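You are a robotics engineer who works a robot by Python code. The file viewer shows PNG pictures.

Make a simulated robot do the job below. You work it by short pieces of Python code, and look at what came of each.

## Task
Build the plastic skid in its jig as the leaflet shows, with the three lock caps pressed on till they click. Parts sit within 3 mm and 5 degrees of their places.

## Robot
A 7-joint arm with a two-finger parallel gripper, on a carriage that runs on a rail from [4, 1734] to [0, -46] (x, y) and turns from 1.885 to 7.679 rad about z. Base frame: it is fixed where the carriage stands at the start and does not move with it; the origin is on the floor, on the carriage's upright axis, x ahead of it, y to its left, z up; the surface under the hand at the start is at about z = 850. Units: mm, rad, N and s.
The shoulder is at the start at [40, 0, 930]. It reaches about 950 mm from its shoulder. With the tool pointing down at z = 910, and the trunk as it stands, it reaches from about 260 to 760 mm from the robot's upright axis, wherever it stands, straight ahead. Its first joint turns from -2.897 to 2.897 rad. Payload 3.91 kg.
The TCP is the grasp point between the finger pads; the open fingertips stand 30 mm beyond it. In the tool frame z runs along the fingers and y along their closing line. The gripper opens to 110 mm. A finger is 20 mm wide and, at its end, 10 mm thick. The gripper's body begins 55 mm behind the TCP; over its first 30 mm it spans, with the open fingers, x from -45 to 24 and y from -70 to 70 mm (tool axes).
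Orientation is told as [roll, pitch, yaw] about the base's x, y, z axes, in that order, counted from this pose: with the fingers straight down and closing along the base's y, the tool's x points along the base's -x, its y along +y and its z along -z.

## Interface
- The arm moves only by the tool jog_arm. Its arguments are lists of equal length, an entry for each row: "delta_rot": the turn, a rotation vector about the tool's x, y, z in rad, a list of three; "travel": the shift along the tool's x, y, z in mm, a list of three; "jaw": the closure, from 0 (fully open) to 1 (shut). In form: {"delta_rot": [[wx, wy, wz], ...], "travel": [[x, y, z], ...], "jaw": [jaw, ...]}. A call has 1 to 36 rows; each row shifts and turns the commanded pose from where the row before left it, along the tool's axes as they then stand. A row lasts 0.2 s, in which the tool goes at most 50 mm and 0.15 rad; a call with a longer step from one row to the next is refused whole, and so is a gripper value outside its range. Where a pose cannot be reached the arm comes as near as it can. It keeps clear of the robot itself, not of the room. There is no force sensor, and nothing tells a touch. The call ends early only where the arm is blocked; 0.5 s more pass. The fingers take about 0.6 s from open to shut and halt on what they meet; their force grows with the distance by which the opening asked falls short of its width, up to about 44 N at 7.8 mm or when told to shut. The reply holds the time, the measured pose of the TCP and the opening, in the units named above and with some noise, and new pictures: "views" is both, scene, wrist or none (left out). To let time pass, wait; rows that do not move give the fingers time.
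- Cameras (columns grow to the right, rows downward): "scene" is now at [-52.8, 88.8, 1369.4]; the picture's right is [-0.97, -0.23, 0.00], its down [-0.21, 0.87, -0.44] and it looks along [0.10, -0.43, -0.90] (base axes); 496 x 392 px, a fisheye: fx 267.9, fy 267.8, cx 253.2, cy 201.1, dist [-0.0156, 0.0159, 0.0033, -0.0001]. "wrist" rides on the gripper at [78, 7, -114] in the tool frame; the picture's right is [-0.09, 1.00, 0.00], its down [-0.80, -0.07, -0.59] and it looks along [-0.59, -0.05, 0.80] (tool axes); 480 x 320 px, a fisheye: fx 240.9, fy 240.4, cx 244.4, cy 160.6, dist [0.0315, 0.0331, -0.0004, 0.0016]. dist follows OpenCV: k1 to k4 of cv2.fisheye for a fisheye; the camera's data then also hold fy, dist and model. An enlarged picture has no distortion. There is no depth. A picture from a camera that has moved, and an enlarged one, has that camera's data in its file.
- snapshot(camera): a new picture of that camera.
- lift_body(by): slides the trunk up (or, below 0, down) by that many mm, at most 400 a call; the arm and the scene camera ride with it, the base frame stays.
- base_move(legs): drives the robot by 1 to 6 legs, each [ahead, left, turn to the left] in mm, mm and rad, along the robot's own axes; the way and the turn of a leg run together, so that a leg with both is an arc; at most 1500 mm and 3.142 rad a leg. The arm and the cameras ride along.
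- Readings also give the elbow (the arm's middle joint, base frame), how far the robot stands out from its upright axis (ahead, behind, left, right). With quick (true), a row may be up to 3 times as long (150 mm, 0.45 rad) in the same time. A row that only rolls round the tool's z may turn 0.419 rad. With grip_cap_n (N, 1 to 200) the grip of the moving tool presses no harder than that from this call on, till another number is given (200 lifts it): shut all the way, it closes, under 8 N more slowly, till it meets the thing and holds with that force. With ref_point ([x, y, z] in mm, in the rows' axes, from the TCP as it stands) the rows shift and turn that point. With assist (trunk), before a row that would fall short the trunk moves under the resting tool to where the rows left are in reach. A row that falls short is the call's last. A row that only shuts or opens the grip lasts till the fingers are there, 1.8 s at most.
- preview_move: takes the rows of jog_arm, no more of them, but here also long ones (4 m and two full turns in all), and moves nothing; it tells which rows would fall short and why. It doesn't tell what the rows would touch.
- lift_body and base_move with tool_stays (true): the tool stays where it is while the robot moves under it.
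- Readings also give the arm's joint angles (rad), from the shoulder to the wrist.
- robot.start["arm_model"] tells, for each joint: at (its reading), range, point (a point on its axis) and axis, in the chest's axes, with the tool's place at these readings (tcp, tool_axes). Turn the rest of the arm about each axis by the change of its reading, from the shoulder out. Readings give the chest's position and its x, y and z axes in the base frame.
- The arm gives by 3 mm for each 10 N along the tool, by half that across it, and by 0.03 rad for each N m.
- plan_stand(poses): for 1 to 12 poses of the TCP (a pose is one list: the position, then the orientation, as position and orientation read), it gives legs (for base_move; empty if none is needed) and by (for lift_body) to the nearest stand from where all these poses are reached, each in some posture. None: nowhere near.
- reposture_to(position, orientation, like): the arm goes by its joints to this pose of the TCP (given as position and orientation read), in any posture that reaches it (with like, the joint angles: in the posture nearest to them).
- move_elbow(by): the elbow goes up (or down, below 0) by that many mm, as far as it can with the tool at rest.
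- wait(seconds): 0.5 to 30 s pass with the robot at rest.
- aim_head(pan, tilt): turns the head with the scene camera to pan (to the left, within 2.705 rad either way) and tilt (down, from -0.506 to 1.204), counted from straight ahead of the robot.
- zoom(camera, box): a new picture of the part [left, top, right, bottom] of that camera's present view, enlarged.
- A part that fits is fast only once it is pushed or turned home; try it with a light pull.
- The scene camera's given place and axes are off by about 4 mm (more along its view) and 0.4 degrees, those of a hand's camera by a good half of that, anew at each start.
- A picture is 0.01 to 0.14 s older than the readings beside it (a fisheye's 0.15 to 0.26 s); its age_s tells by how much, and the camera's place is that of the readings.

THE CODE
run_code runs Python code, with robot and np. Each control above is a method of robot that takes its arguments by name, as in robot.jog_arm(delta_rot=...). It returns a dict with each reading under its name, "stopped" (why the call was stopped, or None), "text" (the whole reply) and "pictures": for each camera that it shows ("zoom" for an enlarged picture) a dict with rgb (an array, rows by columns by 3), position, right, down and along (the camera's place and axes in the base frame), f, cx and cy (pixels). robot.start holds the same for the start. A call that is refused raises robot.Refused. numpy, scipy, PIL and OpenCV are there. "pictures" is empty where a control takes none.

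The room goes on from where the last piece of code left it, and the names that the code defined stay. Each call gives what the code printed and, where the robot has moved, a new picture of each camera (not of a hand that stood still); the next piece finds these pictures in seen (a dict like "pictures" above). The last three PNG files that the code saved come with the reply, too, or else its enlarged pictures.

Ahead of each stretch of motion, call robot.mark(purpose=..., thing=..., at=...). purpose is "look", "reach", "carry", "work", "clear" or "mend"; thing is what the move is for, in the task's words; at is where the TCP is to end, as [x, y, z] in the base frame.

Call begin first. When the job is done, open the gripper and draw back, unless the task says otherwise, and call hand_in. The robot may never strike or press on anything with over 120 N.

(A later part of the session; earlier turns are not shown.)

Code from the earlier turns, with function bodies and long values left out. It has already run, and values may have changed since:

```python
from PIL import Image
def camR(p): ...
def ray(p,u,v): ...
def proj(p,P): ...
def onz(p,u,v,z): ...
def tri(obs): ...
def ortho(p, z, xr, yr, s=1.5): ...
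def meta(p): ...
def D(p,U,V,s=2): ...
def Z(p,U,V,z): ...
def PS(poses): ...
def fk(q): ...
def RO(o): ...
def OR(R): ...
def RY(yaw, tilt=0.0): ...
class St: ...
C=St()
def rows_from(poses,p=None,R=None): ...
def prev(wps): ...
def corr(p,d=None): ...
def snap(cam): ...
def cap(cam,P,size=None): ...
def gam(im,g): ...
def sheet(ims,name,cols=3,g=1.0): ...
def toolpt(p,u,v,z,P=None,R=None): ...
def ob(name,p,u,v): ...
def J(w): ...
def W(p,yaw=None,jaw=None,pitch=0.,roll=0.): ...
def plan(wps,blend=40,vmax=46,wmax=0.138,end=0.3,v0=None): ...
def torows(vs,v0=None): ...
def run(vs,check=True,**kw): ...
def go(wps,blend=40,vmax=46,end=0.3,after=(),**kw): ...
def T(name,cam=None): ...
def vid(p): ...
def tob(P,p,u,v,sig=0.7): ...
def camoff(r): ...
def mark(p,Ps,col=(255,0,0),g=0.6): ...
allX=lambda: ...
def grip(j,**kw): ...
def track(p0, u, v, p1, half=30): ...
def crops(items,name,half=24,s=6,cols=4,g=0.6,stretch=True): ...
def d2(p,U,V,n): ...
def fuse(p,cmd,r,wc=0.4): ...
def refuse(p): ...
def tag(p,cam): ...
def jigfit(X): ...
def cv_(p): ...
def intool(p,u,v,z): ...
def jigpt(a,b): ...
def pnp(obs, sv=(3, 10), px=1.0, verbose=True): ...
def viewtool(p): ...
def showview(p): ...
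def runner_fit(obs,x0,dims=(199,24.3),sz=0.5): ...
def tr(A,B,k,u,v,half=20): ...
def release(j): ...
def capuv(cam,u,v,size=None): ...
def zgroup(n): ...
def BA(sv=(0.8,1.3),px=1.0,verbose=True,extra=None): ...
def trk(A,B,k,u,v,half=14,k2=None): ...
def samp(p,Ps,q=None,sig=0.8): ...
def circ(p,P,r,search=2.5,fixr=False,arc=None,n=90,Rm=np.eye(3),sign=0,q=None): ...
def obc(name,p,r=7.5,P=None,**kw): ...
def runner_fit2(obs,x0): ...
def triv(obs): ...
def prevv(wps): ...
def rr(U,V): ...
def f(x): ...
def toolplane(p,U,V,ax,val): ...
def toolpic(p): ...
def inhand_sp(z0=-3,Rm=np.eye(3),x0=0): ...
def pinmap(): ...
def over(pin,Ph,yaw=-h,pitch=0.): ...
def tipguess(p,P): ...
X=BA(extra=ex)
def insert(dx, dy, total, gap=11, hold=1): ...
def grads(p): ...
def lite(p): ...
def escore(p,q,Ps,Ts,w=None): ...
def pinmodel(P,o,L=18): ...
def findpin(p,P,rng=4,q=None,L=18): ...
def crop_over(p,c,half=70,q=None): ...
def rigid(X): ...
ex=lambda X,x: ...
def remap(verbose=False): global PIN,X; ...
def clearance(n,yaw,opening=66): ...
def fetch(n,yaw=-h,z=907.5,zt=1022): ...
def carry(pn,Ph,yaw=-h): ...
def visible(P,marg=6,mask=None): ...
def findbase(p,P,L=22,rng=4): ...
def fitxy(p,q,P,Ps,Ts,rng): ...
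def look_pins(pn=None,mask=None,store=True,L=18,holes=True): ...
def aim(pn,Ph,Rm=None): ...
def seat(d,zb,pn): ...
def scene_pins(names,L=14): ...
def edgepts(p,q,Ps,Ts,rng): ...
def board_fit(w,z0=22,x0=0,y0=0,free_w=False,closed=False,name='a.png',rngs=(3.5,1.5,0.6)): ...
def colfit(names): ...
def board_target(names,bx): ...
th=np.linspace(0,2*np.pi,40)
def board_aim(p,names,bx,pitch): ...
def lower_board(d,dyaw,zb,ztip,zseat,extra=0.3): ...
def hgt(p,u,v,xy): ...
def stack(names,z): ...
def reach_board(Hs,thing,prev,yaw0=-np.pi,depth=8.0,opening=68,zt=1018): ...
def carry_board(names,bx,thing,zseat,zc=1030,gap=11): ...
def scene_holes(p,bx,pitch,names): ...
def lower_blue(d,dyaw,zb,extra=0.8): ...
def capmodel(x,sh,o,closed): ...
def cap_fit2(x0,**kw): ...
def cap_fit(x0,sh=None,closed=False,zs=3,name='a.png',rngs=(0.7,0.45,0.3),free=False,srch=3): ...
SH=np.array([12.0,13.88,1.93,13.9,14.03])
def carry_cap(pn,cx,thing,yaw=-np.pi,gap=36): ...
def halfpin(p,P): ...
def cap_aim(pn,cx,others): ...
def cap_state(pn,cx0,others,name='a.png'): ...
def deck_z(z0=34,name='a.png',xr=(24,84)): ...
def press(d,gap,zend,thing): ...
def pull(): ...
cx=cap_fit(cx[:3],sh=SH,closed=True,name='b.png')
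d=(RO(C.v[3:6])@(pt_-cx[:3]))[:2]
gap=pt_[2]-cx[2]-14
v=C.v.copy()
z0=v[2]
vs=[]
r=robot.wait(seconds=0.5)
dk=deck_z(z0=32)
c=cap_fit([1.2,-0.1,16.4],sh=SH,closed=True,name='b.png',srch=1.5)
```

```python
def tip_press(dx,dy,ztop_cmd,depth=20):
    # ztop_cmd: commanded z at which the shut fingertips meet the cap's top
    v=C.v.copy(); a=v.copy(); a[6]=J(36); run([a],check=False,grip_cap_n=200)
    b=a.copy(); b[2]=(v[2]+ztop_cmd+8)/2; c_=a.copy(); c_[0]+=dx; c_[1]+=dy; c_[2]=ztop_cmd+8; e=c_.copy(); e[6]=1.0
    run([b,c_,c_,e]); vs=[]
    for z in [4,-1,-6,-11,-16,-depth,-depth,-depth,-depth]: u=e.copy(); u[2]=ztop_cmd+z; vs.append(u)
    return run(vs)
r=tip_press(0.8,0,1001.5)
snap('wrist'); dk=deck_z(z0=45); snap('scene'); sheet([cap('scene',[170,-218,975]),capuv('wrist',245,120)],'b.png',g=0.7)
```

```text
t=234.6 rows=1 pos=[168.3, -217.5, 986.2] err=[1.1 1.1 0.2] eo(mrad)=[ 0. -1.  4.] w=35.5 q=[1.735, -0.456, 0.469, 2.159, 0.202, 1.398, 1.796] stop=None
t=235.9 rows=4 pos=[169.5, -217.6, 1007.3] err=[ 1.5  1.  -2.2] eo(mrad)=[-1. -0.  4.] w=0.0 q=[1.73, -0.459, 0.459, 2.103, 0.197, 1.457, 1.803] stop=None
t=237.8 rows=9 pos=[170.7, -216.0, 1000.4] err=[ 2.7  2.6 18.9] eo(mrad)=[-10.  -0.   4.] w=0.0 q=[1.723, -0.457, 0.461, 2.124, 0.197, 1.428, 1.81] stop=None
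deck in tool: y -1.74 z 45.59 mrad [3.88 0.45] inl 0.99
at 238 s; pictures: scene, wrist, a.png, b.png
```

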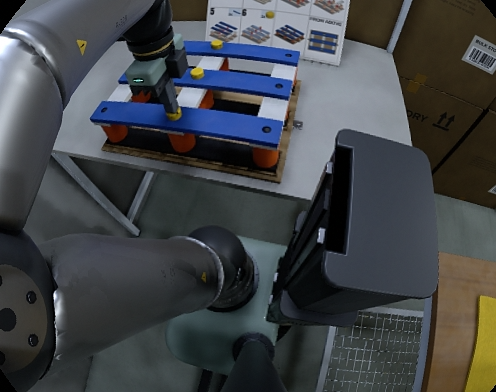

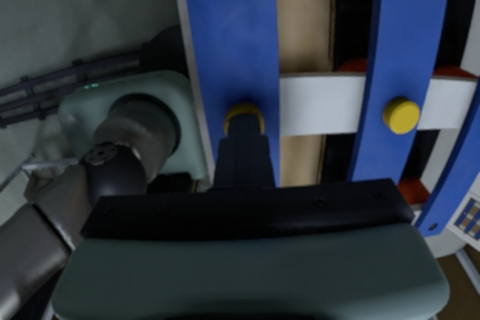

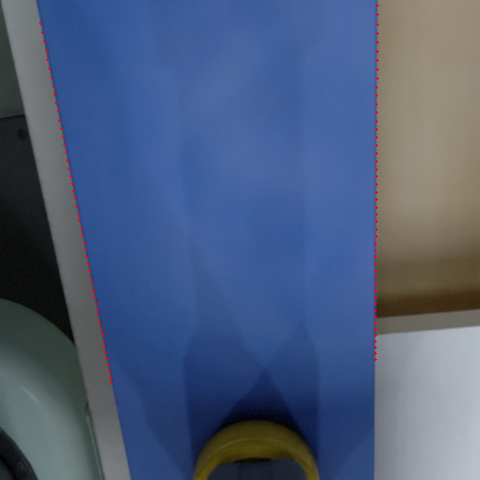

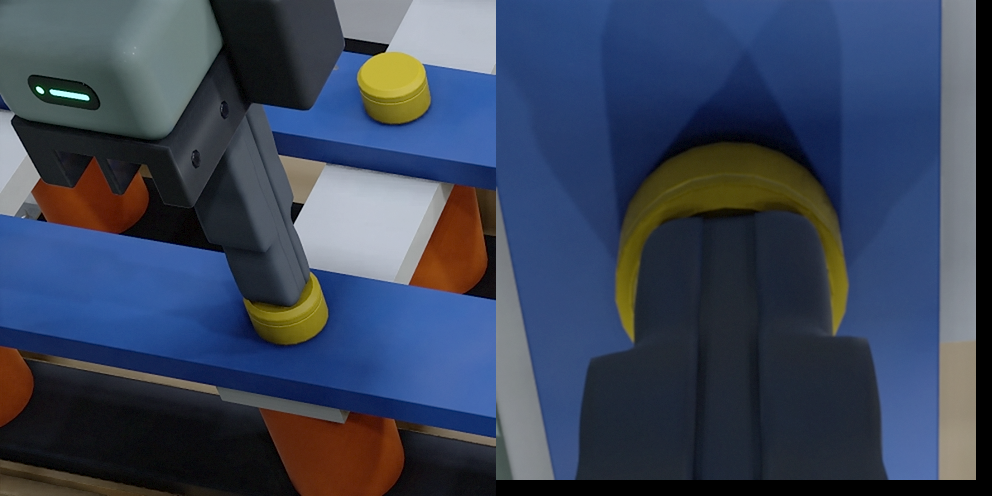

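```python
def light_pull(name='b.png'):
    v=C.v.copy(); v[6]=1.0; run([v],check=False,grip_cap_n=8)
    snap('wrist'); dk0=deck_z(z0=34); c0=cap_fit([0,-0.1,dk0[1]-14.9],sh=SH,closed=True,name='c.png',srch=3.6); print('before: cap top above deck',dk0[1]-c0[2])
    vs=[]
    for k in [2,4.5,7,7,7]: u=v.copy(); u[2]+=k; vs.append(u)
    run(vs); snap('wrist'); dk=deck_z(z0=39)
    c1=cap_fit(c0[:3]+[0,0,dk[1]-dk0[1]],sh=SH,closed=True,name=name,srch=1.5); print('after: cap top above deck',dk[1]-c1[2],'hand rose',dk[1]-dk0[1])
robot.mark(purpose='work',thing='third lock cap',at=[169.5,-218,993])
v=C.v.copy(); vs=[]
for z,j in [(990,1),(1000,1),(1008,1),(1008,1),(1008,J(40)),(1000,J(40)),(992.5,J(40)),(990,J(40)),(990,J(40))]: u=v.copy(); u[2]=z; u[6]=j; vs.append(u)
run(vs)
light_pull()
```

```text
t=240.0 rows=9 pos=[170.2, -217.1, 987.8] err=[ 2.2  1.5 -2.2] eo(mrad)=[-1.  3.  1.] w=40.0 q=[1.733, -0.457, 0.475, 2.155, 0.204, 1.403, 1.803] stop=None
t=241.1 rows=1 pos=[170.2, -217.3, 987.5] err=[ 2.2  1.3 -2.5] eo(mrad)=[-1.  3.  1.] w=27.0 q=[1.733, -0.457, 0.475, 2.155, 0.204, 1.403, 1.803] stop=None
deck in tool: y -0.79 z 32.12 mrad [ 3.16 -0.02] inl 1.0
cap top in tool [-0.76 -0.01 17.24] shape [11.89 13.88  1.93 13.9  14.03] inl 0.9
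before: cap top above deck 14.878093748603881
t=242.4 rows=5 pos=[170.3, -215.7, 993.2] err=[ 2.3  2.9 -3.8] eo(mrad)=[ 3.  1. -5.] w=27.1 q=[1.733, -0.457, 0.469, 2.14, 0.202, 1.421, 1.808] stop=None
deck in tool: y -0.82 z 37.92 mrad [-1.9   0.09] inl 1.0
cap top in tool [-0.31 -0.05 22.94] shape [11.88 13.88  1.93 13.9  14.03] inl 0.86
after: cap top above deck 14.983874295099202 hand rose 5.808067171622007
at 242 s; pictures: scene, wrist, c.png, a.png, b.png
```

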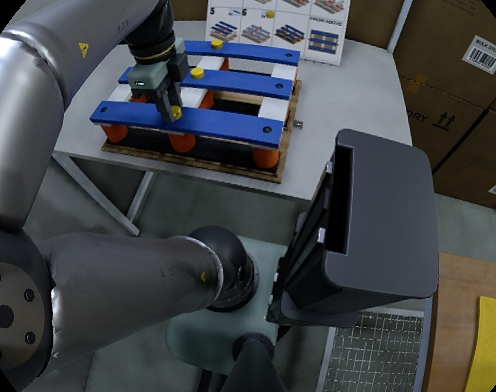

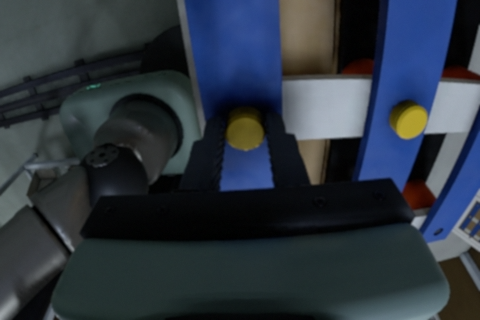

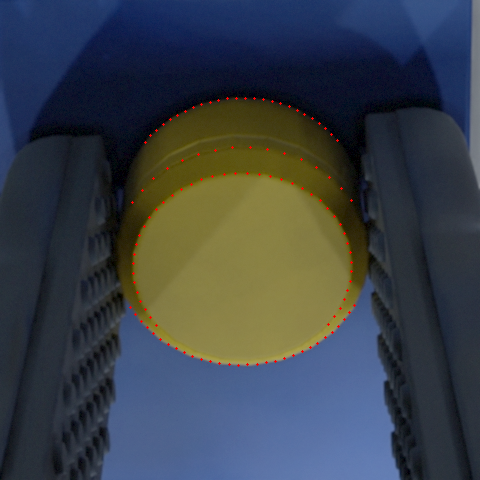

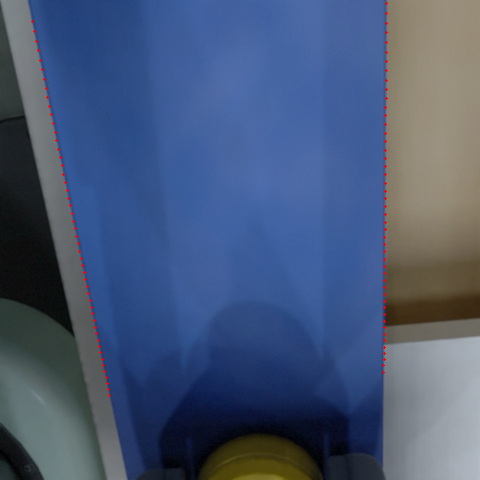

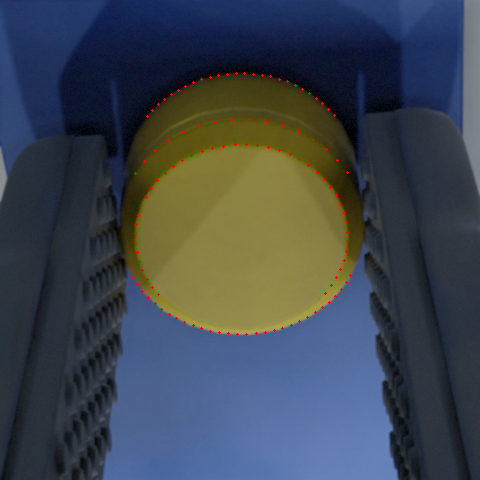

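```python
p0=C.v[:3].copy(); t=PIN['P2M'][:2]+[-0.8,-1.0]
robot.mark(purpose='clear',thing='third lock cap',at=[p0[0],p0[1],1022]); v=C.v.copy(); v[6]=J(42); run([v],check=False,grip_cap_n=200)
robot.mark(purpose='reach',thing='first lock cap',at=[t[0],t[1],989])
go([W([p0[0],p0[1],1024]),W([t[0],t[1],1024]),W([t[0],t[1],990.5])],blend=[16,20],end=0.2,after=[J(42)])
robot.mark(purpose='work',thing='first lock cap',at=[t[0],t[1],995])
light_pull()
```

```text
t=243.0 rows=1 pos=[170.5, -216.6, 995.8] err=[ 2.5  2.  -1.2] eo(mrad)=[ 2.  1. -5.] w=42.1 q=[1.735, -0.459, 0.468, 2.133, 0.202, 1.426, 1.808] stop=None
t=245.2 rows=10 pos=[168.2, -465.7, 989.4] err=[ 1.   1.2 -1.1] eo(mrad)=[ 3.  3. -5.] w=42.1 q=[1.731, 0.257, 0.534, 1.522, -0.133, 1.4, 1.957] stop=None
t=247.0 rows=1 pos=[168.3, -466.4, 989.7] err=[ 1.1  0.5 -0.8] eo(mrad)=[ 2.  1. -7.] w=27.3 q=[1.73, 0.257, 0.534, 1.52, -0.133, 1.401, 1.957] stop=None
deck in tool: y -0.15 z 34.6 mrad [-2.51 -0.31] inl 1.0
cap top in tool [ 0.79 -0.08 19.55] shape [11.87 13.88  1.93 13.9  14.03] inl 0.84
before: cap top above deck 15.048186740910452
t=248.1 rows=5 pos=[167.8, -467.1, 992.6] err=[ 0.6 -0.2 -4.9] eo(mrad)=[ 2.  1. -7.] w=27.7 q=[1.73, 0.255, 0.531, 1.511, -0.131, 1.412, 1.953] stop=None
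deck in tool: y 0.02 z 37.96 mrad [-2.47  0.49] inl 1.0
cap top in tool [ 1.55 -0.07 22.94] shape [11.89 13.88  1.93 13.9  14.03] inl 0.87
after: cap top above deck 15.02107737989293 hand rose 3.3664505592347993
at 248 s; pictures: scene, wrist, c.png, a.png, b.png
```

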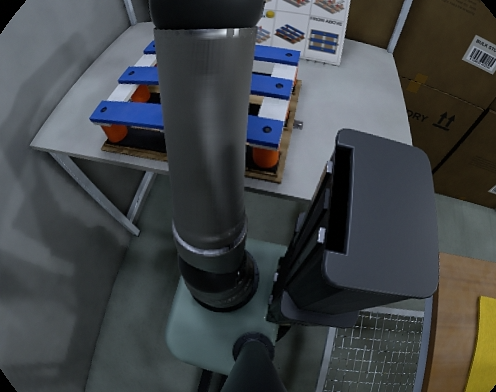

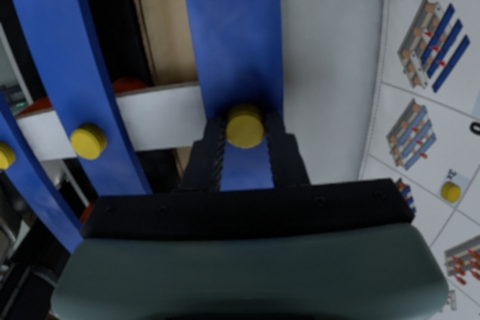

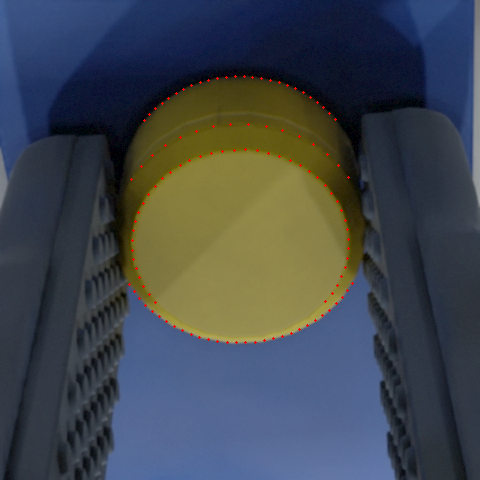

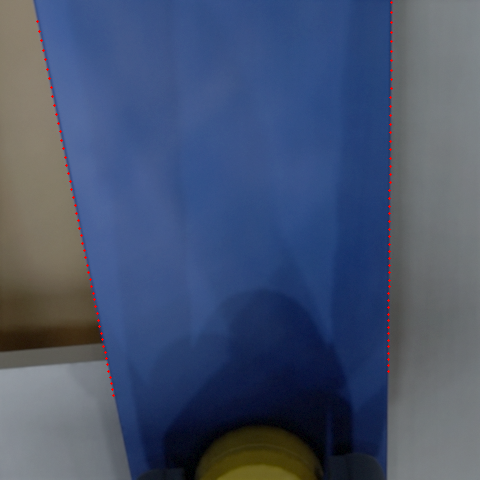

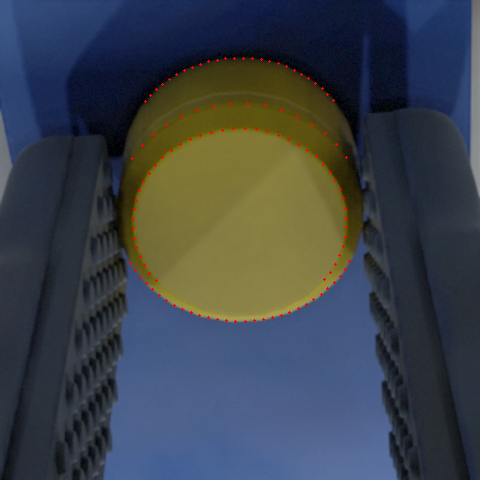

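```python
p0=C.v[:3].copy()
robot.mark(purpose='clear',thing='finished skid',at=[300,-260,1150]); v=C.v.copy(); v[6]=J(42); run([v],check=False,grip_cap_n=200)
go([W([p0[0],p0[1],1070],jaw=J(70)),W([300,-260,1150],jaw=0.0)],blend=[45],after=[0,0,0])
snap('scene'); snap('wrist')
Z1=tag(robot.zoom(camera='scene',box=[80,15,320,200])['pictures']['zoom'],'scene'); Z2=tag(robot.zoom(camera='wrist',box=[170,0,480,250])['pictures']['zoom'],'wrist')
Image.fromarray(gam(Z1['rgb'],.75)).resize((992,992),Image.BICUBIC).save('a.png'); Image.fromarray(gam(Z2['rgb'],.75)).resize((960,960),Image.BICUBIC).save('b.png')
```

```text
t=248.7 rows=1 pos=[167.9, -466.5, 995.8] err=[ 0.7  0.4 -1.7] eo(mrad)=[ 1.  1. -2.] w=42.2 q=[1.728, 0.255, 0.531, 1.504, -0.131, 1.419, 1.953] stop=None
t=251.2 rows=12 pos=[300.7, -254.5, 1149.3] err=[ 0.7  5.5 -0.7] eo(mrad)=[-4. -6. -4.] w=108.5 q=[1.445, -0.059, 0.623, 1.403, 0.038, 1.782, 2.332] stop=None
at 251 s; pictures: scene, wrist, a.png, b.png
```

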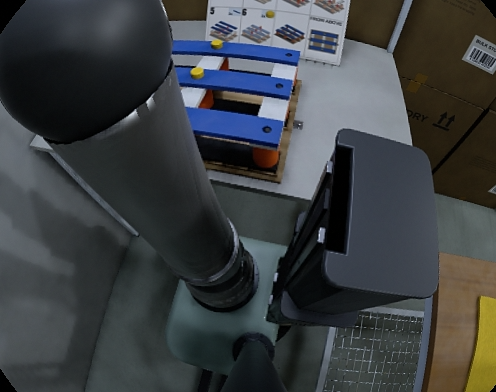

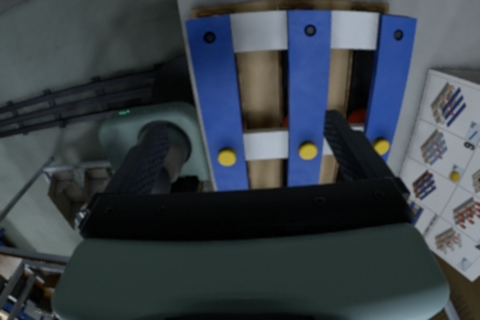

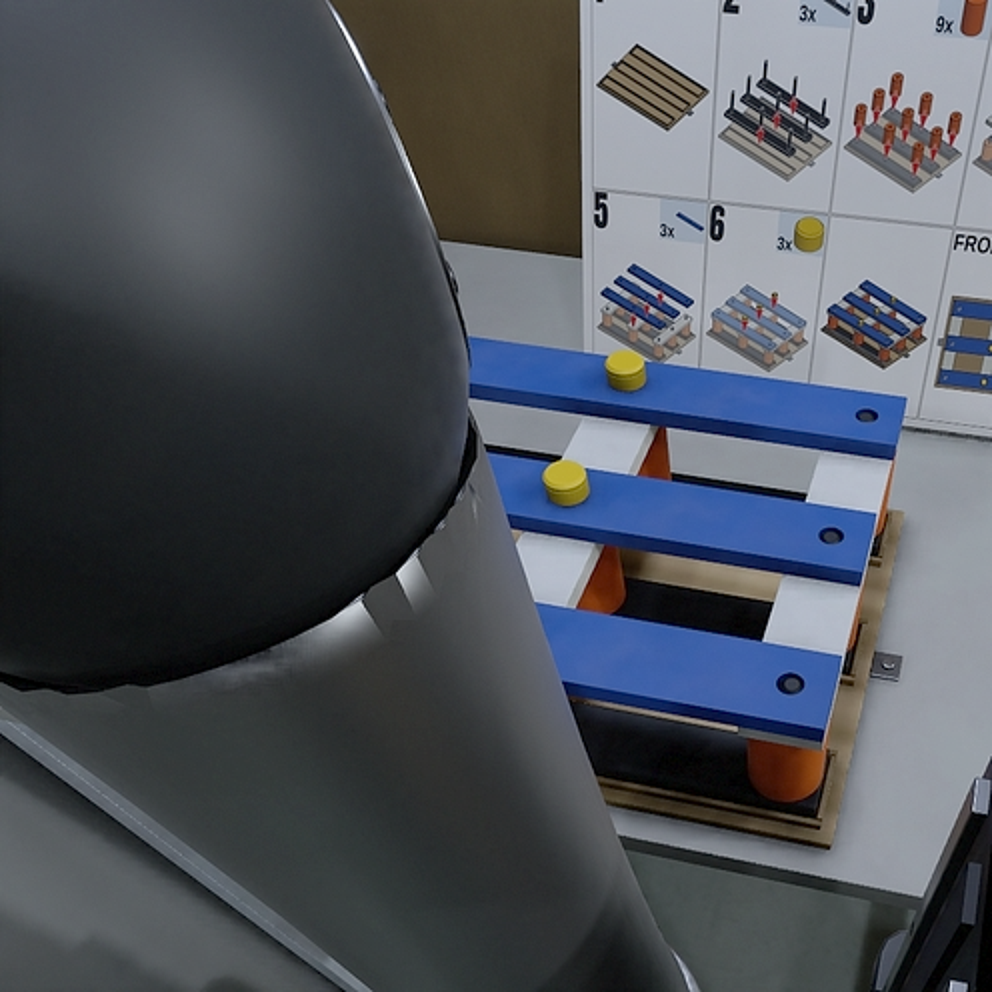

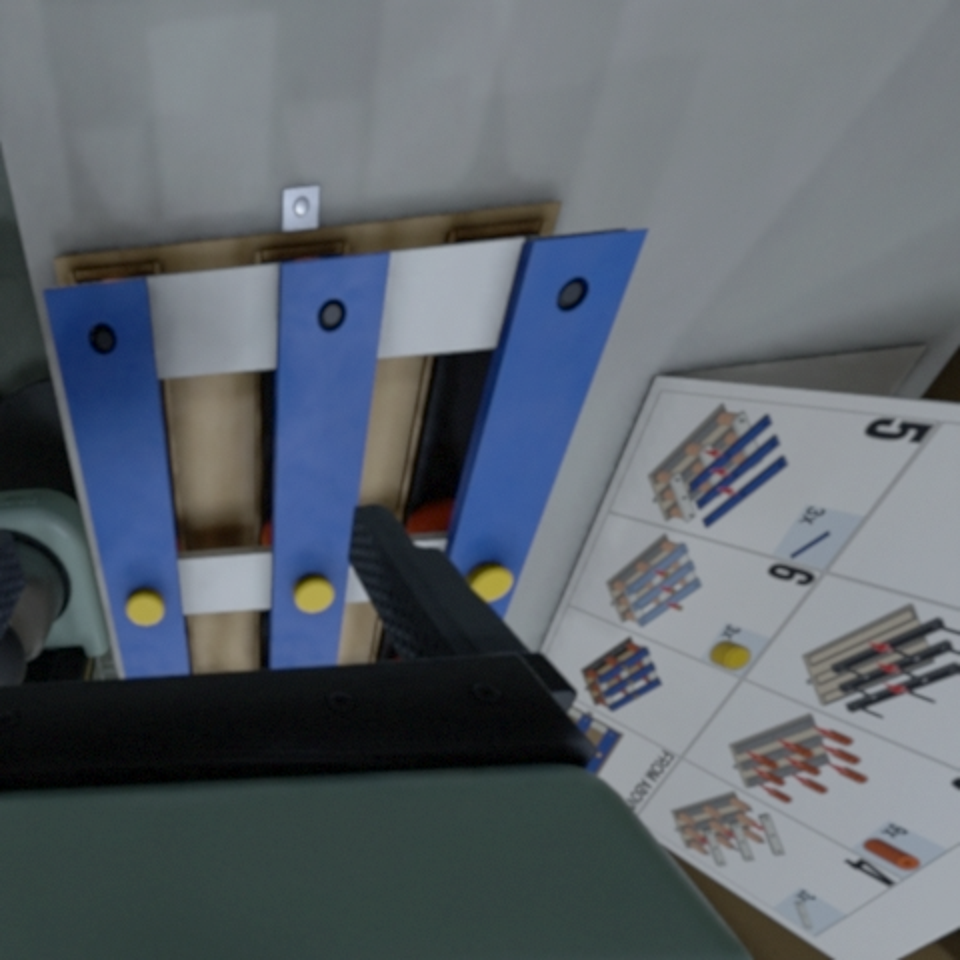

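```python
jg=jigfit(X)[0]; ims=[]
for cam,tab,s,side in [('scene','tabR',-1,'R'),('wrist','tabL',1,'L')]:
    p=cap(cam,X[tab]); ct=circ(p,X[tab],4.7,search=3); off=ct['P']-X[tab]; print(cam,'jig screw seen off by',off[:2])
    for k,b in zip('012',(1,0,-1)):
        nom=np.r_[jigpt(s*174.6,b*jg[4]),954.4]; p=cap(cam,nom); c=circ(p,nom+off*[1,1,0],7.8,search=3)
        print('  row',k,side,'hole minus nominal',(c['P']-nom-off)[:2],'r',round(c['r'],2)); c['pts']=c['P']+c['r']*np.c_[np.cos(th),np.sin(th),0*th]; ims.append(crop_over(p,c,half=50))
sheet(ims,'a.png',cols=6); sheet([cap('scene',[-20,-217,880]),cap('scene',[-30,-400,880]),cap('wrist',[372,-341,865],size=110)],'b.png',g=0.6)
```

```text
scene jig screw seen off by [-0.18  0.2 ]
  row 0 R hole minus nominal [ 0.37 -0.74] r 7.8
  row 1 R hole minus nominal [ 0.63 -0.47] r 7.75
  row 2 R hole minus nominal [-0.97 -1.36] r 7.59
Traceback (most recent call last):
  File "code122", line 4, in <module>
    p=cap(cam,X[tab]); ct=circ(p,X[tab],4.7,search=3); off=ct['P']-X[tab]; print(cam,'jig screw seen off by',off[:2])
                                                           ~~^^^^^
TypeError: 'NoneType' object is not subscriptable
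at 251 s; pictures: 812_zoom.png, 813_zoom.png, 814_zoom.png
```

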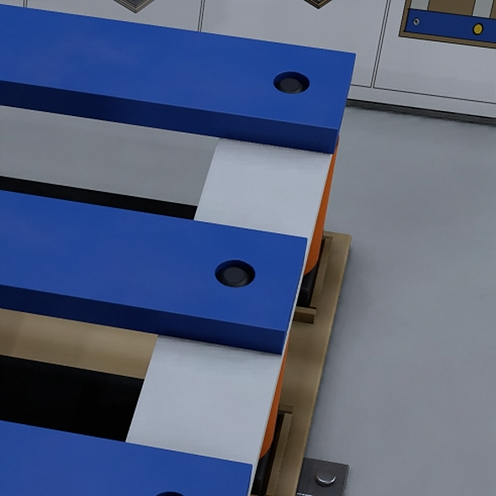

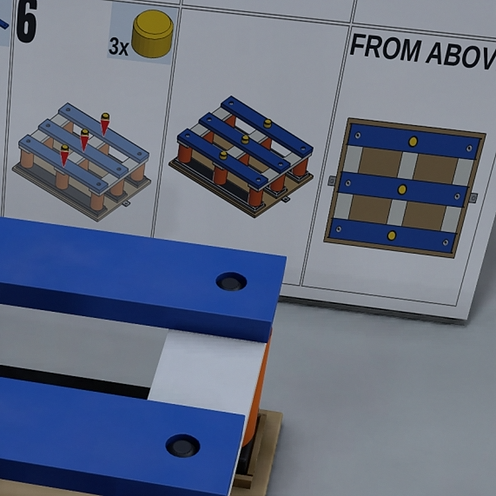

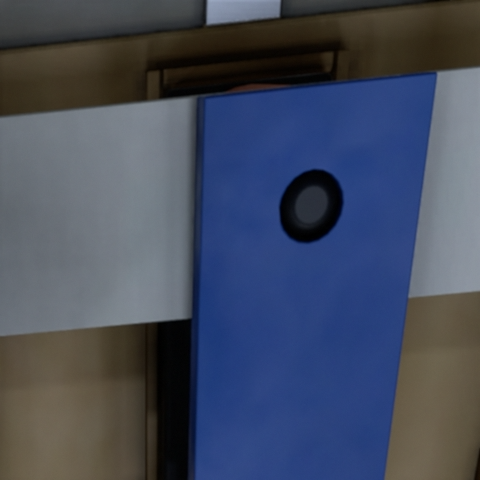

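```python
off=onz(cv_(Z2),301/2-.25,206/2-.25,X['tabL'][2])-X['tabL']; print('screw',off); ims=[]
for k,b in zip('012',(1,0,-1)):
    nom=np.r_[jigpt(174.6,b*jg[4]),954.4]; p=cap('wrist',nom); c=circ(p,nom+off*[1,1,0],7.8,search=3)
    print('row',k,'L hole minus nominal',(c['P']-nom-off)[:2],'r',round(c['r'],2)); c['pts']=c['P']+c['r']*np.c_[np.cos(th),np.sin(th),0*th]; ims.append(crop_over(p,c,half=60))
sheet(ims,'a.png',cols=6); sheet([cap('scene',[-20,-217,880]),cap('scene',[-30,-400,880])],'b.png',g=0.6)
```

```text
screw [ 0.53 -1.07  0.  ]
row 0 L hole minus nominal [-0.11  0.55] r 7.8
row 1 L hole minus nominal [0.13 0.19] r 7.73
row 2 L hole minus nominal [-1.27 -1.07] r 7.68
at 251 s; pictures: a.png, b.png
```

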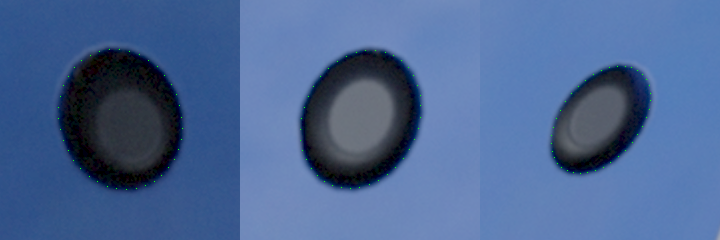

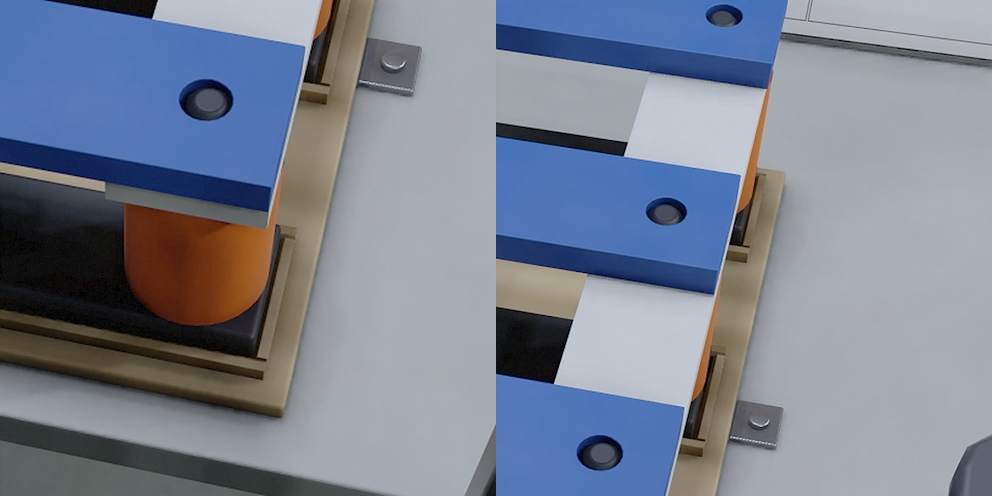

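Request:
hand_in()

```text
Handed in.
```

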